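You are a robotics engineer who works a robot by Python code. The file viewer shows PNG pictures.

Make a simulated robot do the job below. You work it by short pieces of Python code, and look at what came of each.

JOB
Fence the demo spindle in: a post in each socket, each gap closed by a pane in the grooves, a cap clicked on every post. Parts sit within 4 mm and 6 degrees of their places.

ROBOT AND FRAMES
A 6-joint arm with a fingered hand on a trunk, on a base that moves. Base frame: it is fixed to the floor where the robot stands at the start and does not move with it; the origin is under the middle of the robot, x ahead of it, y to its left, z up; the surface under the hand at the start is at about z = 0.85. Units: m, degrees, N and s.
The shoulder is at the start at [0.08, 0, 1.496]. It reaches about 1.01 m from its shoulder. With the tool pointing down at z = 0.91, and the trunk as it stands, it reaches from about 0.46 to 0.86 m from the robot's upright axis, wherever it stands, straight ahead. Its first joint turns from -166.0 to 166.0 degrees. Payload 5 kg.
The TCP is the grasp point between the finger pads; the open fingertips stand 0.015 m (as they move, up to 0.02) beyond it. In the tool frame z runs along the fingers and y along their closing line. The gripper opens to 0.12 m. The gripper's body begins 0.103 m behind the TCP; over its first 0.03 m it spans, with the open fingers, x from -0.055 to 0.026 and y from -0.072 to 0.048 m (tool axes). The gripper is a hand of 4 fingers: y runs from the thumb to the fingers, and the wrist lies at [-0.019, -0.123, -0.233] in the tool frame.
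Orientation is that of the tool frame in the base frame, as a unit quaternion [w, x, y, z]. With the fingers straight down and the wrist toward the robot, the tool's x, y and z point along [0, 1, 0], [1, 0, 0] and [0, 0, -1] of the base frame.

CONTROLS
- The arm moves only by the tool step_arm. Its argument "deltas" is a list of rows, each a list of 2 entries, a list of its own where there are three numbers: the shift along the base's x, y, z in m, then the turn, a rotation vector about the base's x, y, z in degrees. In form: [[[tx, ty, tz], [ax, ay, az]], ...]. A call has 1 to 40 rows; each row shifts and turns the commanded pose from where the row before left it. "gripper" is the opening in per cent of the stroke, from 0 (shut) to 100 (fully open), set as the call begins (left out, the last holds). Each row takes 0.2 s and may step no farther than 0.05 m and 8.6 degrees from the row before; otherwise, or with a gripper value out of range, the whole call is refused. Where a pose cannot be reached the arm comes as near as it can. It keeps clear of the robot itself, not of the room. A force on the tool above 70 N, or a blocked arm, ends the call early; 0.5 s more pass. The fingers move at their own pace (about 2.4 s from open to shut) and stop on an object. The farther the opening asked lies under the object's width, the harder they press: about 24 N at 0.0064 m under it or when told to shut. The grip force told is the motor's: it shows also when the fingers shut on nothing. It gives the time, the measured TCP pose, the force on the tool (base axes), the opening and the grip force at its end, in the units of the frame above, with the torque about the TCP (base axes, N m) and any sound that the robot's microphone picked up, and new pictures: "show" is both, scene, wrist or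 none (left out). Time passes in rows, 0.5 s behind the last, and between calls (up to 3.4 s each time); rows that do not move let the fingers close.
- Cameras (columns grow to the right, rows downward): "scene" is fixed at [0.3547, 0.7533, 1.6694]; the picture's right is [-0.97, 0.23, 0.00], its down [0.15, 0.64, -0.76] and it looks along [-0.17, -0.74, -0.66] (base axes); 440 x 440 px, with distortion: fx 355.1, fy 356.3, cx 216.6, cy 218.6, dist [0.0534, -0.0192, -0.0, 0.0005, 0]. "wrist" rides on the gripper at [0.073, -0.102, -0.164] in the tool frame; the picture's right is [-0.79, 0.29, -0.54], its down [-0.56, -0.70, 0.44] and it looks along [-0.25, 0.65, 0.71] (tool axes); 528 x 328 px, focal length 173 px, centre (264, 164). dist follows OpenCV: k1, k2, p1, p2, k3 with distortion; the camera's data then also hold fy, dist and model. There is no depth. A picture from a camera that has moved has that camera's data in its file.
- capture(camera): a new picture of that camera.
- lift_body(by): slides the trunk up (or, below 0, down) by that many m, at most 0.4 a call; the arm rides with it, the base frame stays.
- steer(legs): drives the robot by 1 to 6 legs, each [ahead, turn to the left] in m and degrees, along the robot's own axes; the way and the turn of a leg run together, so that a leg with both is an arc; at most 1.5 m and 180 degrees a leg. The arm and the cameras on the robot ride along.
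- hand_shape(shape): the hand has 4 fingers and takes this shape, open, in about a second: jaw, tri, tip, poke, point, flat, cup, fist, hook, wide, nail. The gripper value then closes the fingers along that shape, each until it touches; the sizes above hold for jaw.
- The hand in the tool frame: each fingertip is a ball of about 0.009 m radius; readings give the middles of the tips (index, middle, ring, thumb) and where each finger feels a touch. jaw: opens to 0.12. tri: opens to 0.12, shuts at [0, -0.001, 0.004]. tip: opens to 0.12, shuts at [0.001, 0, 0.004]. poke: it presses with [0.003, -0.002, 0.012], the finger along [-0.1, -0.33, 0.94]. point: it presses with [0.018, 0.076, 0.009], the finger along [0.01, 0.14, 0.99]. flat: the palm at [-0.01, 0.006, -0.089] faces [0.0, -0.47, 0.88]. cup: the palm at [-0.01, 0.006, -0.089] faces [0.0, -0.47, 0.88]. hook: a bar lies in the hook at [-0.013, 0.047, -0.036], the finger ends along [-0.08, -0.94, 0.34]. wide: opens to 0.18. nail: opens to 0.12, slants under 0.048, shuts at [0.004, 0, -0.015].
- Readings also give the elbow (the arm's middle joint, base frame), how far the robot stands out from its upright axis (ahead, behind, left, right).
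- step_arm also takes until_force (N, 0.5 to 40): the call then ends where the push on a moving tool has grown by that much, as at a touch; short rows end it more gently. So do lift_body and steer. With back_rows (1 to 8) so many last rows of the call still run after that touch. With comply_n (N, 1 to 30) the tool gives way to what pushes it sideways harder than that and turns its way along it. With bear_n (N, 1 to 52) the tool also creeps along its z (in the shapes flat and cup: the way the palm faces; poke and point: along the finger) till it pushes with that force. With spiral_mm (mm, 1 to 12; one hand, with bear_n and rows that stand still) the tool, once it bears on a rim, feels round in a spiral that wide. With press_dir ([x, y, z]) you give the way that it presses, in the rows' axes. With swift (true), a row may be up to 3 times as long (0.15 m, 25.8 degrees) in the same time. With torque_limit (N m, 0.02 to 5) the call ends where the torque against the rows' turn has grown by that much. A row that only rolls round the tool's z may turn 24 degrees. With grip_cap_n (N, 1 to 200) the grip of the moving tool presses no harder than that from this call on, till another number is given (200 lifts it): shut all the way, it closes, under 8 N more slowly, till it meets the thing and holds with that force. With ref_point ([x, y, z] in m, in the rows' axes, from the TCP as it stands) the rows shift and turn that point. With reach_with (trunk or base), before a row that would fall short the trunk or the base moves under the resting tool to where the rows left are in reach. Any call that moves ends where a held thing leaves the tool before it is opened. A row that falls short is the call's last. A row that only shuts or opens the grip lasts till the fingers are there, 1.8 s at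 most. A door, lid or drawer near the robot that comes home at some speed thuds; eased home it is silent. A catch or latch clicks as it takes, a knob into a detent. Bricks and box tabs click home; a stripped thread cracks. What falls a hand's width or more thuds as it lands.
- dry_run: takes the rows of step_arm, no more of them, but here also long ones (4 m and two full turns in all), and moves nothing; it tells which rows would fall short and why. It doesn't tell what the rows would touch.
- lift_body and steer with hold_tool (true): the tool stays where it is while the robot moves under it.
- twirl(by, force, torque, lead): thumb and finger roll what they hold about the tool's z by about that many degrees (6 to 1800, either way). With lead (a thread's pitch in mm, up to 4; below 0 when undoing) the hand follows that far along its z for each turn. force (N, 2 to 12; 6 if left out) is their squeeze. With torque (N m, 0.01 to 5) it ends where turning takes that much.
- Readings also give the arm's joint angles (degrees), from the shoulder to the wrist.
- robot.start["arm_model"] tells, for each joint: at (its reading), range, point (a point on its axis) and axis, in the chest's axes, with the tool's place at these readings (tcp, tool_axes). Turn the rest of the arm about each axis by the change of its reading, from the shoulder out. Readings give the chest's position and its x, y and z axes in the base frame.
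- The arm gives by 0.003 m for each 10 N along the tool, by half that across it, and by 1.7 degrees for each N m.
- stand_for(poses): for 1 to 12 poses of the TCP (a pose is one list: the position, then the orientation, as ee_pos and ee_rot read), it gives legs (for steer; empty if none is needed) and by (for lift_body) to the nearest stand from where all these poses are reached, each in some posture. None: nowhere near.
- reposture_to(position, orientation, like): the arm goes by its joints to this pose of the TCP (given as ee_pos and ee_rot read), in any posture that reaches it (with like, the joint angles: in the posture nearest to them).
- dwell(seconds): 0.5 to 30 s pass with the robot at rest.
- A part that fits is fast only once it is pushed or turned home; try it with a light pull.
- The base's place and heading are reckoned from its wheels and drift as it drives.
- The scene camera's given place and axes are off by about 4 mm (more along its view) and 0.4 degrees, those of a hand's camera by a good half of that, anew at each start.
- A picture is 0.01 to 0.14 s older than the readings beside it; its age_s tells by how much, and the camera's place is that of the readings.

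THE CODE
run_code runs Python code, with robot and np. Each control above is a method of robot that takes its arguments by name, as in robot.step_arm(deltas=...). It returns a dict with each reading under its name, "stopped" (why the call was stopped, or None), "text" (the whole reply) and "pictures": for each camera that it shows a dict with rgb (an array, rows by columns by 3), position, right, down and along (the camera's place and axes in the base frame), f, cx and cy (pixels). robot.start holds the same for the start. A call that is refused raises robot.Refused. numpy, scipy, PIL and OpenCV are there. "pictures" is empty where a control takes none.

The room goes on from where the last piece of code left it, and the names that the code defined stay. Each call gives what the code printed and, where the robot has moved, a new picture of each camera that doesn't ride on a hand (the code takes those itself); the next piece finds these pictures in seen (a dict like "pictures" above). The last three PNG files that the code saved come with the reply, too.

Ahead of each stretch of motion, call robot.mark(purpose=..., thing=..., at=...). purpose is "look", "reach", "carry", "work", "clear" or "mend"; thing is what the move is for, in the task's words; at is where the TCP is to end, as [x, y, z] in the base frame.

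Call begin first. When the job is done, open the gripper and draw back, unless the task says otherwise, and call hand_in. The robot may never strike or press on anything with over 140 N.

Request:
begin()

```text
The code runs in /workdir/runs/start0.
time_s: 0.0
ee_pos: [0.4603, -0.3402, 1.1357]
ee_rot: [0.0, 0.707, 0.707, 0.001]
contact_force: [0.7, 0.0, 0.4]
torque: [-0.02, -0.01, 0.01]
grip_width: 0.1197
grip_force: 0.1
shape: jaw
fingertips: [[0.0075, 0.0676, 0.0043], [-0.0144, 0.0679, 0.0044], [-0.0357, 0.0687, -0.0006], [0.0002, -0.0691, 0.0017]]
joint angles: [54.5, 22.8, 0.0, 116.9, 32.0, -112.6, -34.7]
elbow: [0.1902, -0.1556, 1.1362]
trunk travel left (down, up): [-0.775, 0.065]
robot x, y, heading: [0.0042, 0.0031, 0.0]
stands out: [0.552, 0.296, 0.338, 0.416]
chest position: [0.0014, 0.0005, 1.4947]
chest axes: [[1.0, 0.0, -0.0001], [0.0, 1.0, 0.0001], [0.0001, -0.0001, 1.0]]
at 0 s; pictures: scene
```

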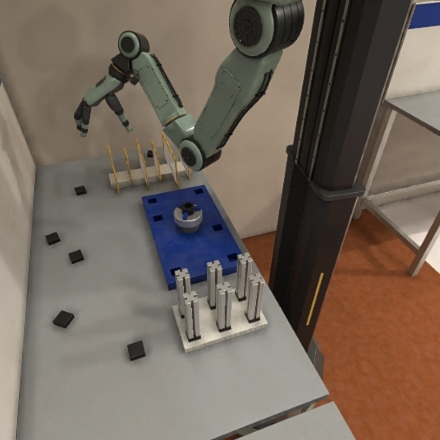

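```python
from PIL import Image
import cv2, json
print({k:(v if k not in('pictures',) else '...') for k,v in robot.start.items()})
s=robot.capture(camera='scene'); w=robot.capture(camera='wrist')
print(s.keys()); print(s['text'])
for r in (s,w):
    for k,p in r['pictures'].items():
        print(k,{a:b for a,b in p.items() if a!='rgb'})
S=s['pictures']['scene']; W=w['pictures']['wrist']
Image.fromarray(S['rgb']).resize((1320,1320),Image.LANCZOS).save('s.png')
Image.fromarray(W['rgb']).resize((1584,984),Image.LANCZOS).save('w.png')
```

```text
{'stopped': None, 'text': 'time_s: 0.0\nee_pos: [0.4603, -0.3402, 1.1357]\nee_rot: [0.0, 0.707, 0.707, 0.001]\ncontact_force: [0.7, 0.0, 0.4]\ntorque: [-0.02, -0.01, 0.01]\ngrip_width: 0.1197\ngrip_force: 0.1\nshape: jaw\nfingertips: [[0.0075, 0.0676, 0.0043], [-0.0144, 0.0679, 0.0044], [-0.0357, 0.0687, -0.0006], [0.0002, -0.0691, 0.0017]]\njoint angles: [54.5, 22.8, 0.0, 116.9, 32.0, -112.6, -34.7]\nelbow: [0.1902, -0.1556, 1.1362]\ntrunk travel left (down, up): [-0.775, 0.065]\nrobot x, y, heading: [0.0042, 0.0031, 0.0]\nstands out: [0.552, 0.296, 0.338, 0.416]\nchest position: [0.0014, 0.0005, 1.4947]\nchest axes: [[1.0, 0.0, -0.0001], [0.0, 1.0, 0.0001], [0.0001, -0.0001, 1.0]]', 'time_s': 0.0, 'ee_pos': [0.4603, -0.3402, 1.1357], 'ee_rot': [0.0, 0.707, 0.707, 0.001], 'contact_force': [0.7, 0.0, 0.4], 'torque': [-0.02, -0.01, 0.01], 'grip_width': 0.1197, 'grip_force': 0.1, 'shape': 'jaw', 'fingertips': [[0.0075, 0.0676, 0.0043], [-0.0144, 0.0679, 0.0044], [-0.0357, 0.0687, -0.0006], [0.0002, -0.0691, 0.0017]], 'joint angles': [54.5, 22.8, 0.0, 116.9, 32.0, -112.6, -34.7], 'elbow': [0.1902, -0.1556, 1.1362], 'trunk travel left (down, up)': [-0.775, 0.065], 'robot x, y, heading': [0.0042, 0.0031, 0.0], 'stands out': [0.552, 0.296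, 0.338, 0.416], 'chest position': [0.0014, 0.0005, 1.4947], 'chest axes': [[1.0, 0.0, -0.0001], [0.0, 1.0, 0.0001], [0.0001, -0.0001, 1.0]], 'pictures': '...', 'arm_model': {'at': [54.49, 22.82, 0.0, 116.93, 32.02, -112.57, -34.74], 'range': [[-164.0, 164.0], [-66.0, 124.0], [0.0, 0.0], [2.0, 147.0], [-164.0, 164.0], [-115.0, 115.0], [-172.0, 172.0]], 'point': [[0.0799, 0.0002, 0.1051], [0.0799, 0.0002, 0.0001], [0.1074, -0.0384, -0.1125], [0.1924, -0.1574, -0.3601], [0.2503, -0.2387, -0.3021], [0.3371, -0.3602, -0.1257], [0.3792, -0.3602, -0.1816]], 'axis': [[0.0001, -0.0001, -1.0], [-0.814, -0.5808, 0.0], [0.0, 0.0, 0.0], [-0.814, -0.5808, 0.0], [0.3752, -0.5259, 0.7633], [-0.4551, -0.8219, -0.3425], [0.6017, -0.0003, -0.7987]], 'slides': [False, False, False, False, False, False, False], 'tcp': [0.4599, -0.3409, -0.3587], 'tool_axes': [[0.0, 1.0, -0.0004], [1.0, 0.0, -0.0002], [-0.0002, -0.0004, -1.0]]}}
dict_keys(['stopped', 'text', 'taken', 'pictures'])
taken
scene {'position': array([0.3547, 0.7533, 1.6694]), 'right': array([-0.9741,  0.2263,  0.    ]), 'down': array([ 0.1484,  0.6386, -0.7551]), 'along': array([-0.1709, -0.7355, -0.6556]), 'f': 355.1, 'cx': 216.6, 'cy': 218.6, 'fy': 356.3, 'dist': array([ 0.0534, -0.0192, -0.    ,  0.0005,  0.    ]), 'model': 'radial', 'age_s': 0.037}
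wrist {'position': array([ 0.3593, -0.2678,  1.3004]), 'right': array([ 0.288 , -0.7887,  0.5431]), 'down': array([-0.6998, -0.5605, -0.4428]), 'along': array([ 0.6536, -0.2525, -0.7134]), 'f': 173.2, 'cx': 264.0, 'cy': 164.0, 'age_s': 0.037}
at 0 s; pictures: s.png, w.png
```

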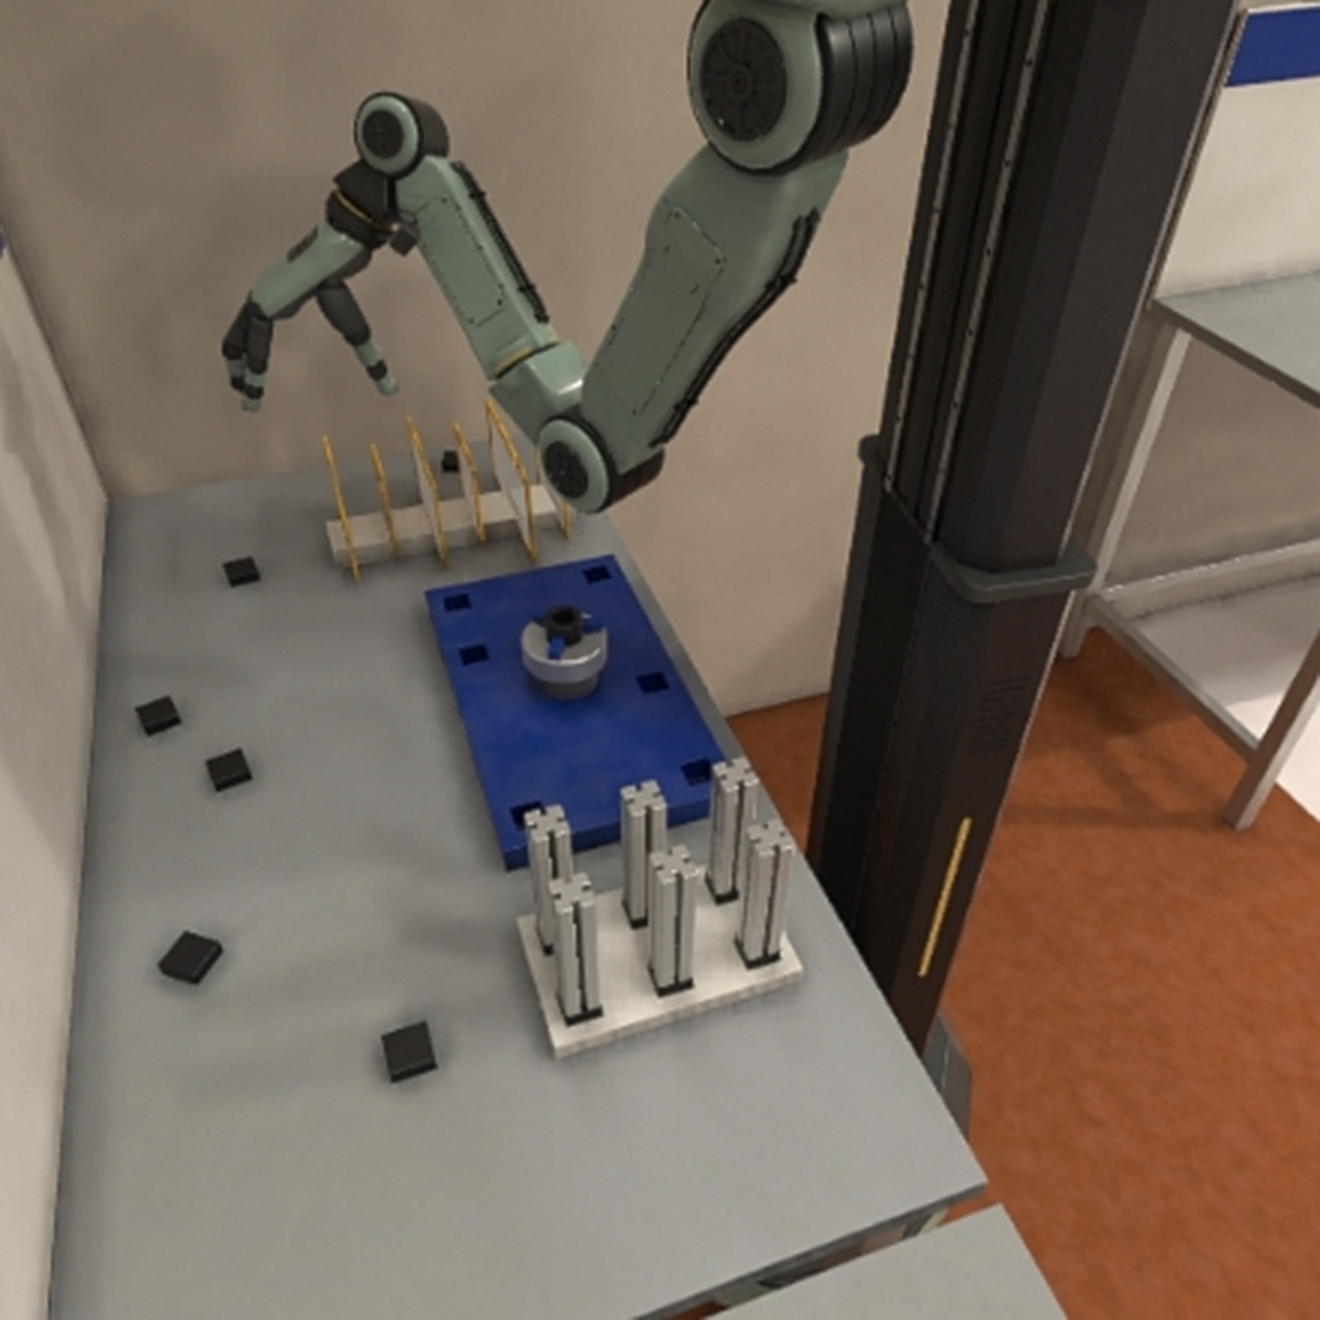

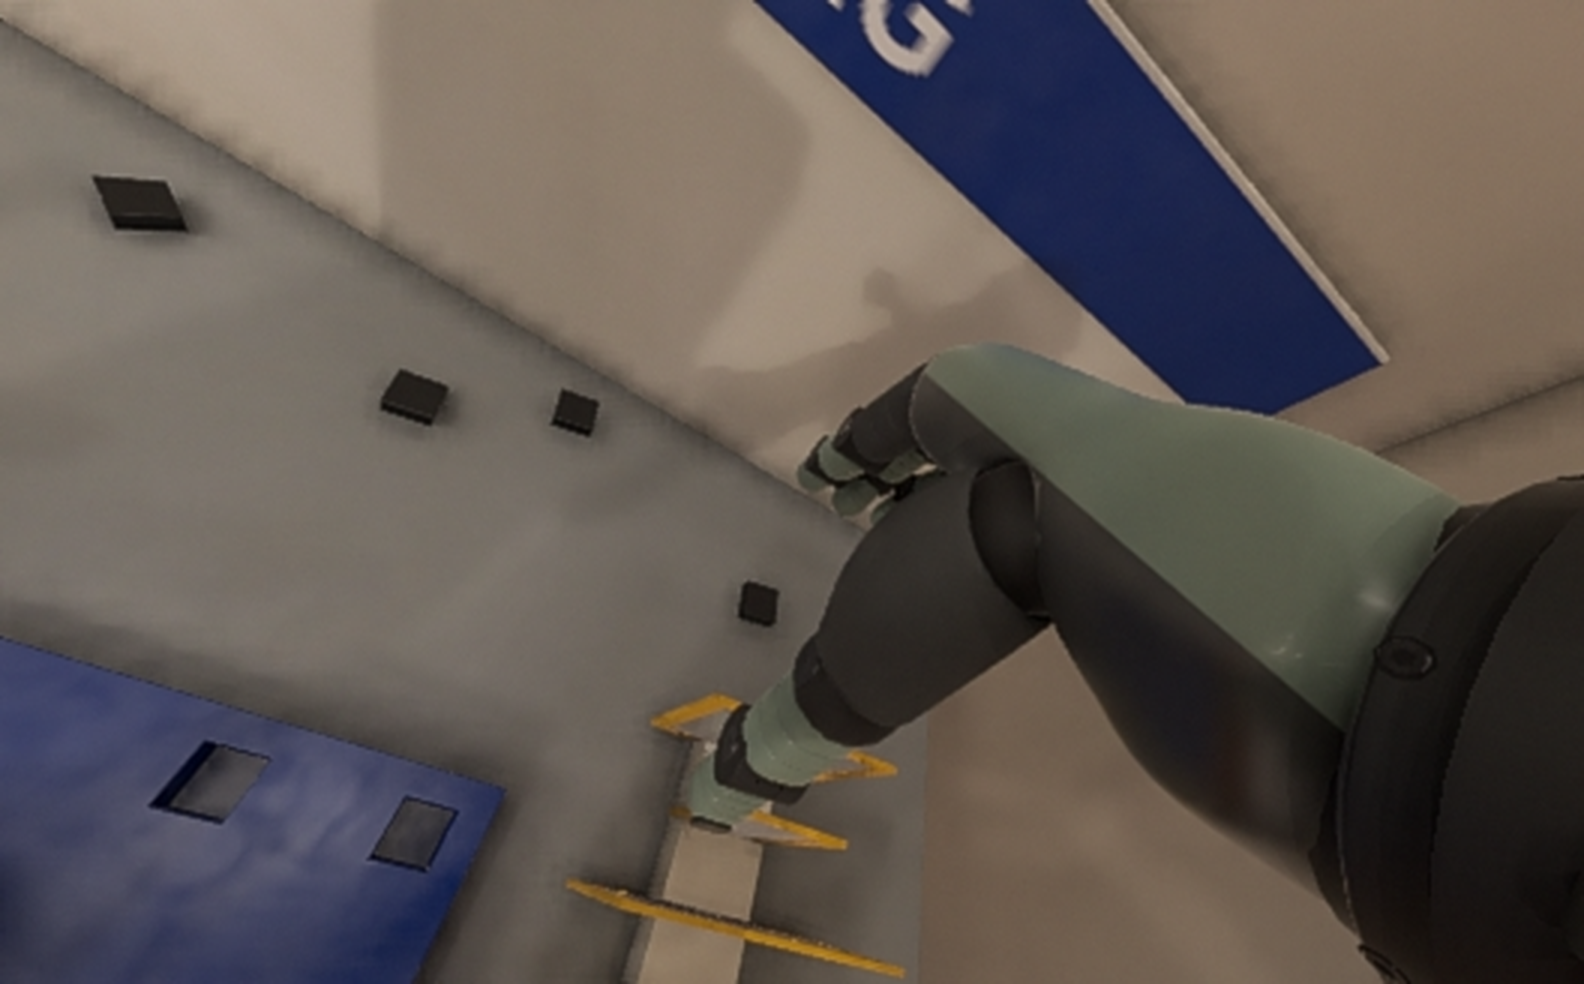

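```python
from scipy.spatial.transform import Rotation as Rot
from scipy.optimize import least_squares
def proj(C,P):
    P=np.atleast_2d(np.array(P,float))-C['position']
    x=P@C['right']; y=P@C['down']; z=P@C['along']
    x=x/z; y=y/z
    if 'dist' in C:
        k1,k2,p1,p2,k3=C['dist']; r2=x*x+y*y; k=1+k1*r2+k2*r2**2+k3*r2**3
        x,y=x*k+2*p1*x*y+p2*(r2+2*x*x), y*k+p1*(r2+2*y*y)+2*p2*x*y
    return np.stack([C['f']*x+C['cx'],C.get('fy',C['f'])*y+C['cy']],-1)
def ray(C,uv):
    u,v=uv
    xd=(u-C['cx'])/C['f']; yd=(v-C['cy'])/C.get('fy',C['f']); x,y=xd,yd
    if 'dist' in C:
        k1,k2,p1,p2,k3=C['dist']
        for i in range(20):
            r2=x*x+y*y; k=1+k1*r2+k2*r2**2+k3*r2**3
            x,y=(xd-2*p1*x*y-p2*(r2+2*x*x))/k,(yd-p1*(r2+2*y*y)-2*p2*x*y)/k
    d=x*C['right']+y*C['down']+C['along']; return d/np.linalg.norm(d)
def onz(C,uv,z):
    d=ray(C,uv); return C['position']+d*(z-C['position'][2])/d[2]
def crop(C,u0,v0,u1,v1,k,name,gain=1.0,gamma=1.0,pts=None,lines=None,grid=10):
    im=C['rgb'][v0:v1,u0:u1].astype(np.float32)
    im=cv2.resize(im,None,fx=k,fy=k,interpolation=cv2.INTER_CUBIC)
    im=(np.clip(im*gain/255,0,1)**gamma*255).astype(np.uint8).copy()
    tr=lambda p:(int(round((p[0]-u0+.5)*k-.5)),int(round((p[1]-v0+.5)*k-.5)))
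    if grid:
        for u in range((u0//grid+1)*grid,u1,grid):
            x=tr((u,0))[0]; cv2.line(im,(x,0),(x,8),(255,255,0),1); cv2.putText(im,str(u),(x-12,20),0,0.4,(255,255,0),1)
        for v in range((v0//grid+1)*grid,v1,grid):
            y=tr((0,v))[1]; cv2.line(im,(0,y),(8,y),(255,255,0),1); cv2.putText(im,str(v),(10,y+4),0,0.4,(255,255,0),1)
    if pts is not None:
        for p in proj(C,pts): cv2.circle(im,tr(p),2,(255,0,0),-1)
    if lines is not None:
        for L in lines:
            q=proj(C,L)
            for a,b in zip(q[:-1],q[1:]): cv2.line(im,tr(a),tr(b),(0,255,0),1,cv2.LINE_AA)
    if name: Image.fromarray(im).save(name)
    return im
S0=S;W0=W
crop(S,160,235,280,365,9,'a.png',grid=10)
crop(S,130,175,255,300,9,'b.png',gamma=0.7)
crop(S,100,120,205,205,11,'c.png')
```

```text
at 0 s; pictures: a.png, b.png, c.png
```

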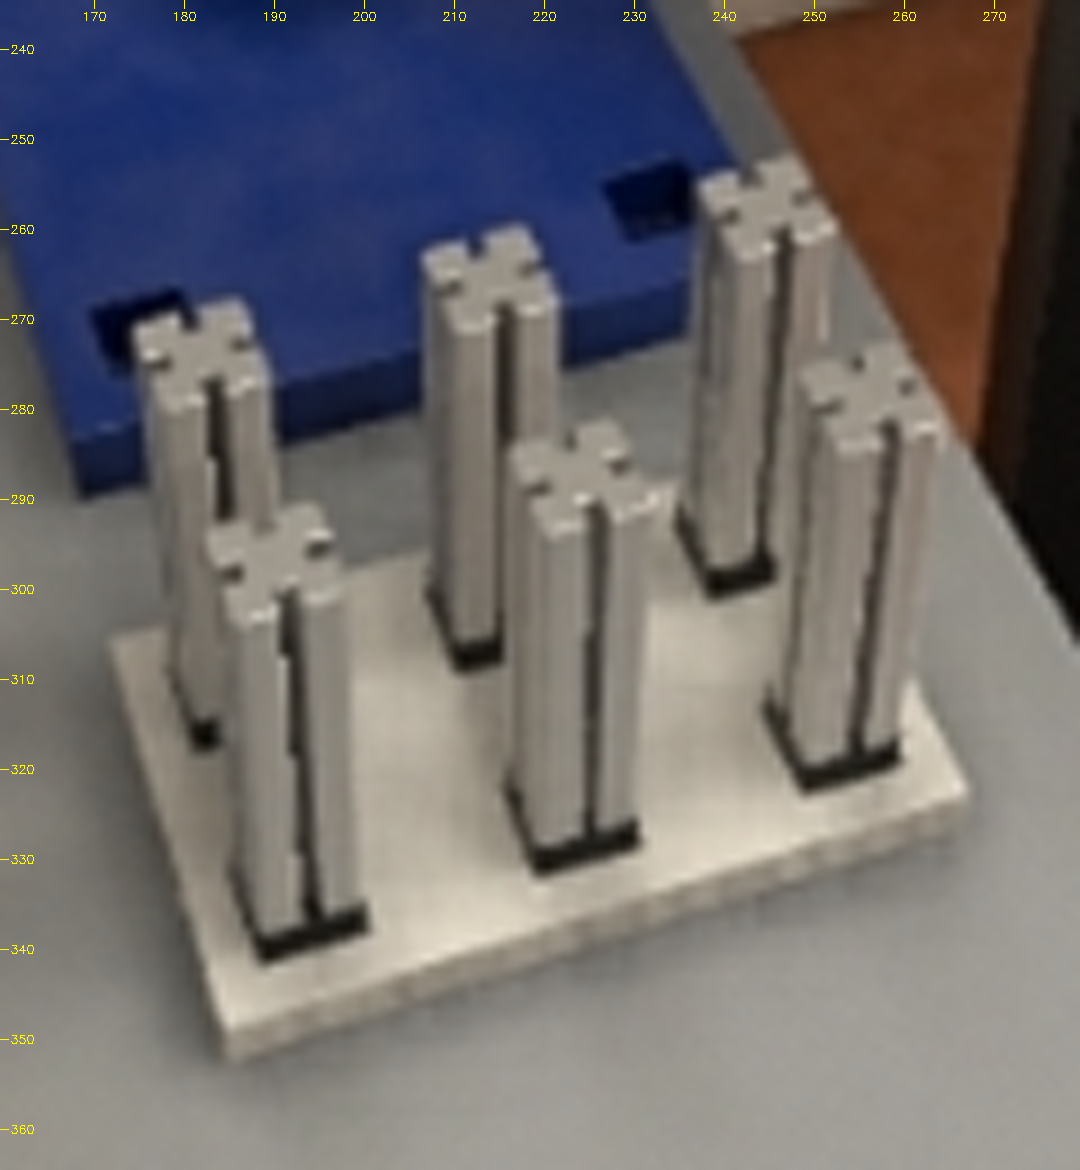

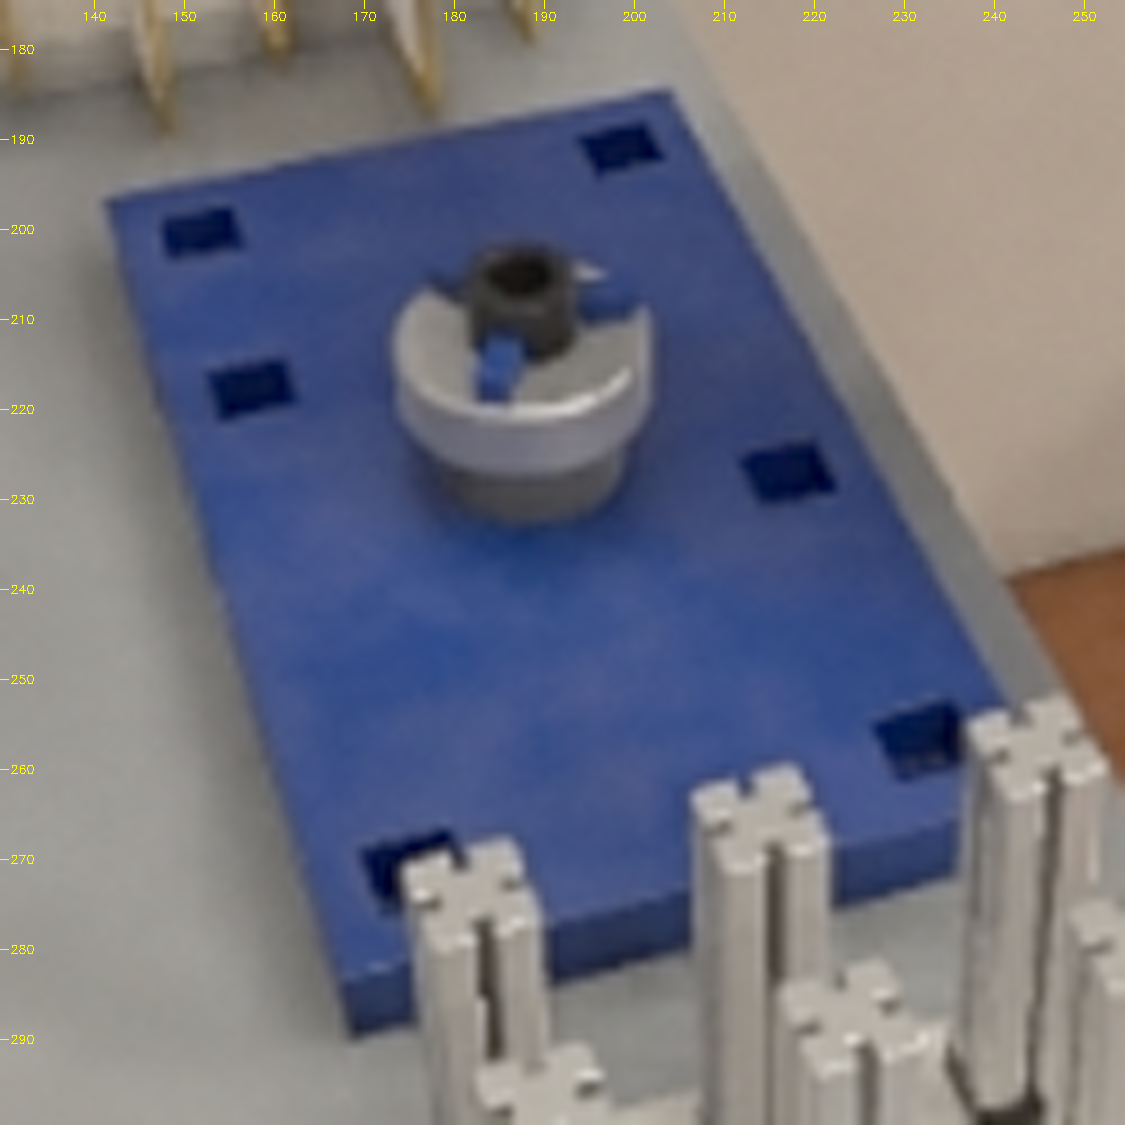

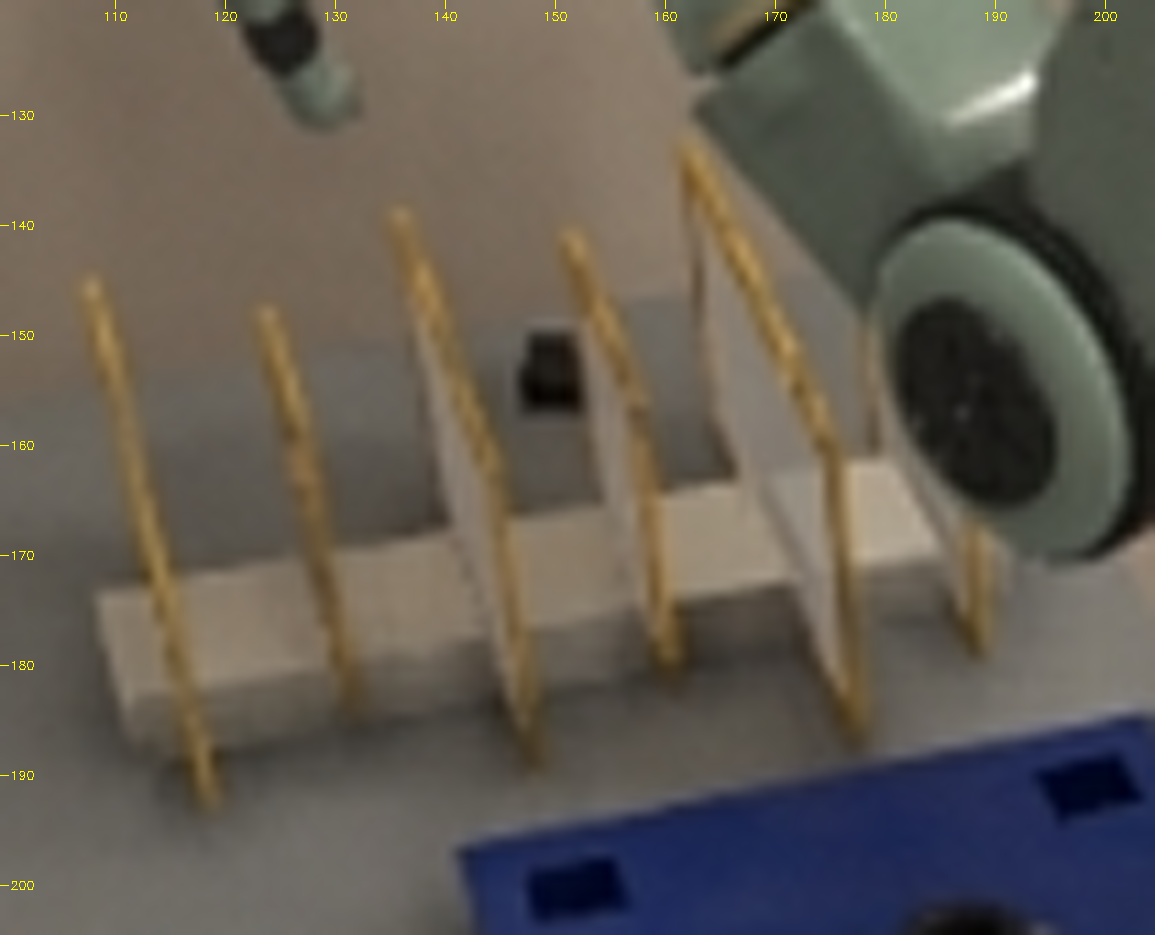

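```python
crop(W,30,225,190,315,7,'a.png',gamma=0.7)
crop(W,180,180,320,328,7,'b.png',gamma=0.8)
crop(W,20,45,210,160,6,'c.png',gamma=0.7)
```

```text
at 0 s; pictures: a.png, b.png, c.png
```

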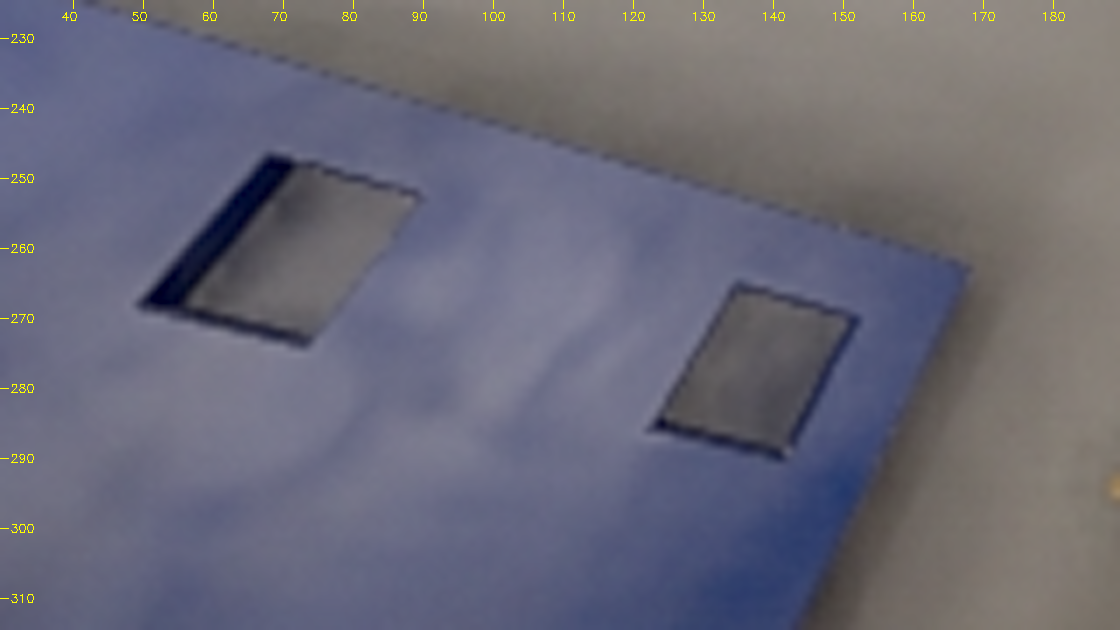

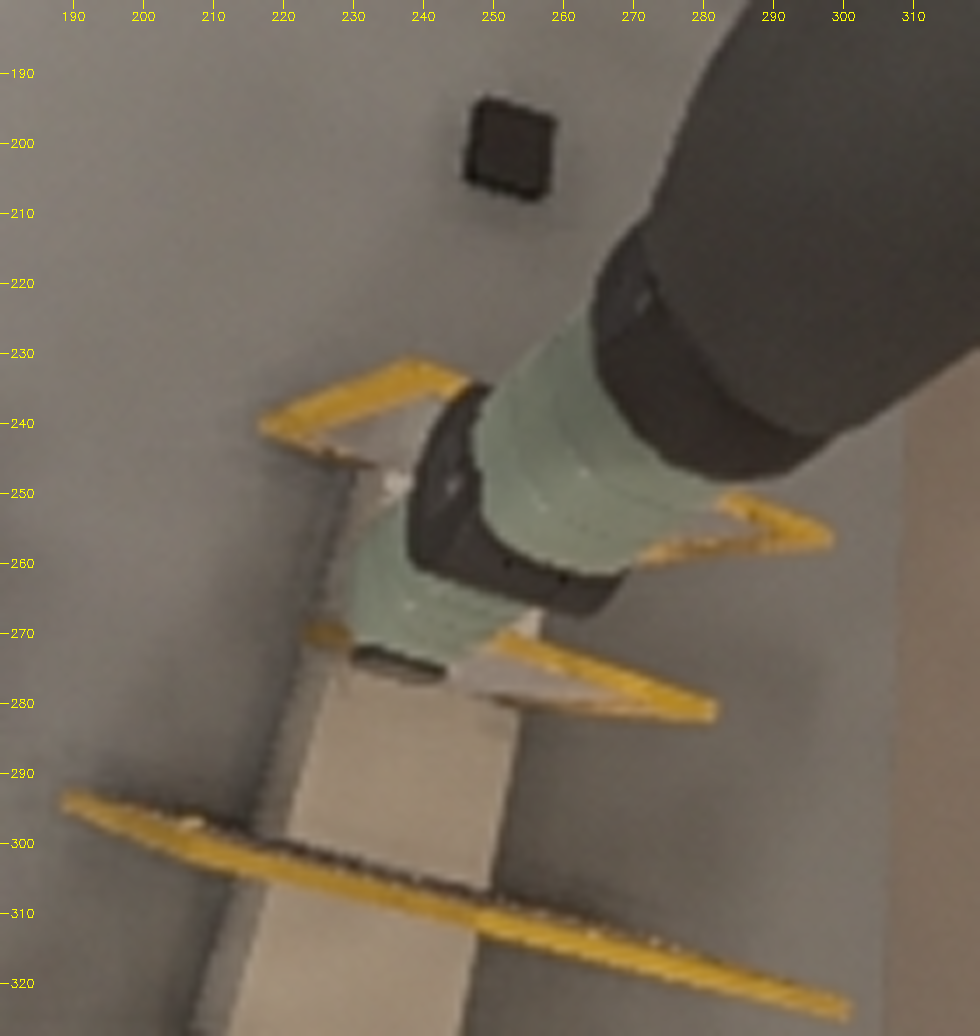

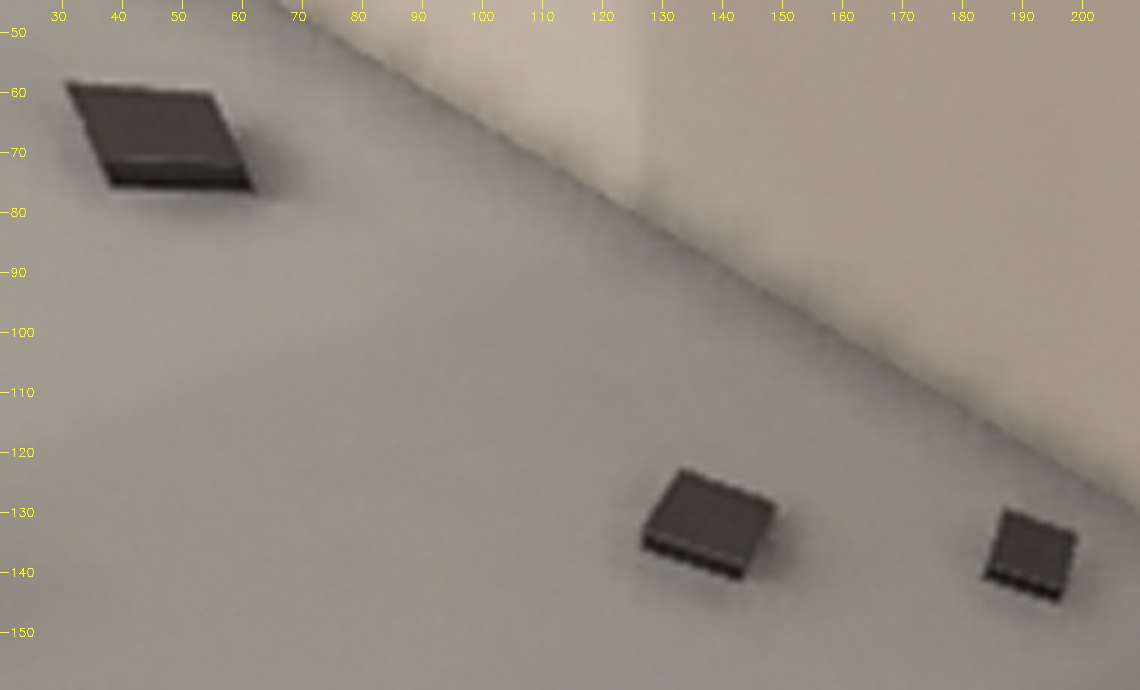

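```python
np.set_printoptions(precision=4,suppress=True,linewidth=160)
def tri(obs):
    A=np.zeros((3,3));b=np.zeros(3)
    for C,uv in obs:
        d=ray(C,uv);M=np.eye(3)-np.outer(d,d);A+=M;b+=M@C['position']
    P=np.linalg.solve(A,b)
    return P,[np.round(proj(C,P)[0]-uv,1) for C,uv in obs]
def cpx(x,y,u0,v0,k): return np.array([(x+.5)/k-.5+u0,(y+.5)/k-.5+v0])
print('plate corner',tri([(S,cpx(104,202,130,175,9)),(W,cpx(971,267,30,225,7))]))
print('sock',tri([(S,cpx(202,232,130,175,9)),(W,cpx(757,371,30,225,7))]))
print('sock',tri([(S,cpx(252,388,130,175,9)),(W,cpx(282,250,30,225,7))]))
print('cap',tri([(S,(241/3-.33,569/3-.33)),(W,cpx(511,147,180,180,7))]))
print('cap',tri([(S,(157/3-.33,712/3-.33)),(W,cpx(1033,548,20,45,6))]))
print('cap',tri([(S,(228/3-.33,766/3-.33)),(W,cpx(710,517,20,45,6))]))
print('cap',tri([(S,(191/3-.33,953/3-.33)),(W,cpx(152,122,20,45,6))]))
print('pane1 top near',tri([(S,cpx(157,540,100,120,11)),(W,cpx(415,368,180,180,7))]))
print('pane1 top far',tri([(S,cpx(90,283,100,120,11)),(W,cpx(830,538,180,180,7))]))
print('pane1 bot near',tri([(S,cpx(210,805,100,120,11)),(W,cpx(265,425,180,180,7))]))
print('pane2 top far',tri([(S,cpx(266,312,100,120,11)),(W,cpx(716,711,180,180,7))]))
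print('pane3 top far',tri([(S,cpx(400,213,100,120,11)),(W,cpx(850,1010,180,180,7))]))
print('pane3 bot near',tri([(S,cpx(532,768,100,120,11)),(W,cpx(65,802,180,180,7))]))
def top(C,z,x0,x1,y0,y1,res,name,gamma=0.8):
    # up = +x, left = +y
    xs=np.arange(x1,x0,-res); ys=np.arange(y1,y0,-res)
    X,Y=np.meshgrid(xs,ys,indexing='ij')
    P=np.stack([X,Y,np.full_like(X,z)],-1).reshape(-1,3)
    q=proj(C,P).reshape(X.shape+(2,)).astype(np.float32)
    q[(((P-C['position'])@C['along'])<0.01).reshape(X.shape)]=-100
    im=cv2.remap(C['rgb'],q[...,0],q[...,1],cv2.INTER_CUBIC)
    im=((im/255.)**gamma*255).astype(np.uint8)
    g=0.05 if (x1-x0)>0.25 else 0.01
    for x in np.arange(np.ceil(x0/g)*g,x1,g):
        r=int(round((x1-x)/res)); cv2.line(im,(0,r),(12,r),(255,255,0),1); cv2.putText(im,'%.2f'%x,(14,r+4),0,0.4,(255,255,0),1)
    for y in np.arange(np.ceil(y0/g)*g,y1,g):
        c=int(round((y1-y)/res)); cv2.line(im,(c,0),(c,12),(255,255,0),1); cv2.putText(im,'%.2f'%y,(c-15,24),0,0.4,(255,255,0),1)
    if name: Image.fromarray(im).save(name)
    return im
top(S,0.87,0.2,0.95,-0.8,0.55,0.001,'a.png');
```

```text
plate corner (array([ 0.3903, -0.3132,  0.8783]), [array([-0.2,  0. ]), array([-0.3,  0.5])])
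sock (array([ 0.3537, -0.2813,  0.8807]), [array([-0.3,  0. ]), array([-0.5,  0.7])])
sock (array([ 0.3435, -0.1821,  0.8802]), [array([-0.1,  0. ]), array([-0.2,  0.2])])
cap (array([ 0.6115, -0.4331,  0.8632]), [array([-0.1, -0. ]), array([-0.1,  0.1])])
cap (array([ 0.6845, -0.1835,  0.8635]), [array([-0.1, -0. ]), array([-0.1,  0.1])])
cap (array([ 0.6061, -0.0843,  0.8627]), [array([-0.1, -0. ]), array([-0.2,  0.1])])
cap (array([0.6219, 0.1386, 0.863 ]), [array([-0.2, -0. ]), array([-0.2,  0.1])])
pane1 top near (array([ 0.4727, -0.3919,  0.963 ]), [array([-1.1, -0.3]), array([-1.2,  1.7])])
pane1 top far (array([ 0.4874, -0.5381,  0.9777]), [array([-0.2, -0.1]), array([-0.2,  0.4])])
pane1 bot near (array([ 0.4717, -0.3887,  0.8563]), [array([-0.1, -0. ]), array([-0.1,  0.2])])
pane2 top far (array([ 0.4293, -0.51  ,  0.9746]), [array([-0.4, -0.1]), array([-0.4,  0.8])])
pane3 top far (array([ 0.3799, -0.572 ,  0.9739]), [array([-0.5, -0. ]), array([-0.2,  1.3])])
pane3 bot near (array([ 0.3609, -0.382 ,  0.8586]), [array([ 0.2, -0. ]), array([ 0.2, -0.4])])
at 0 s; pictures: a.png
```

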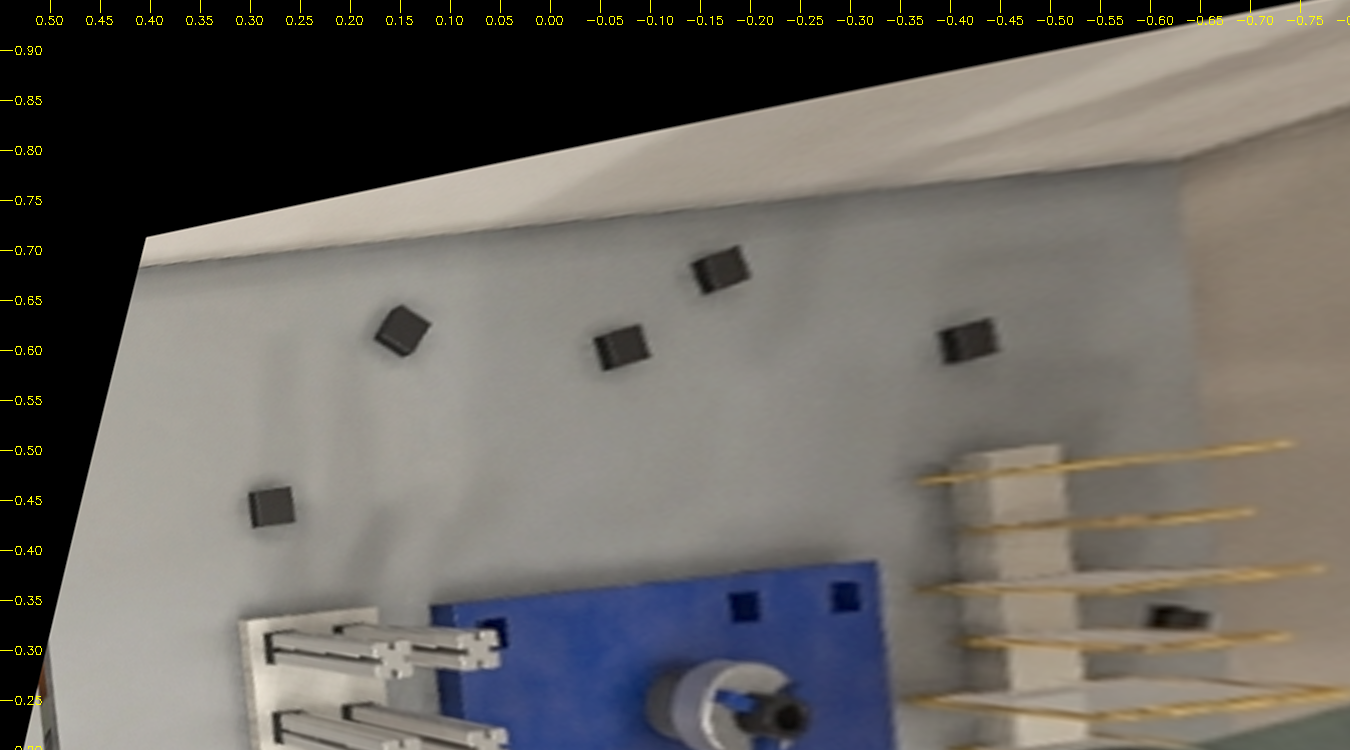

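```python
top(S,0.88,0.0,0.8,-0.8,0.55,0.001,'a.png');
top(S,0.0,-1.5,0.8,-1.5,0.8,0.002,'b.png');
crop(S,220,100,440,440,4,'c.png',gamma=0.6,grid=20);
```

```text
at 0 s; pictures: a.png, b.png, c.png
```

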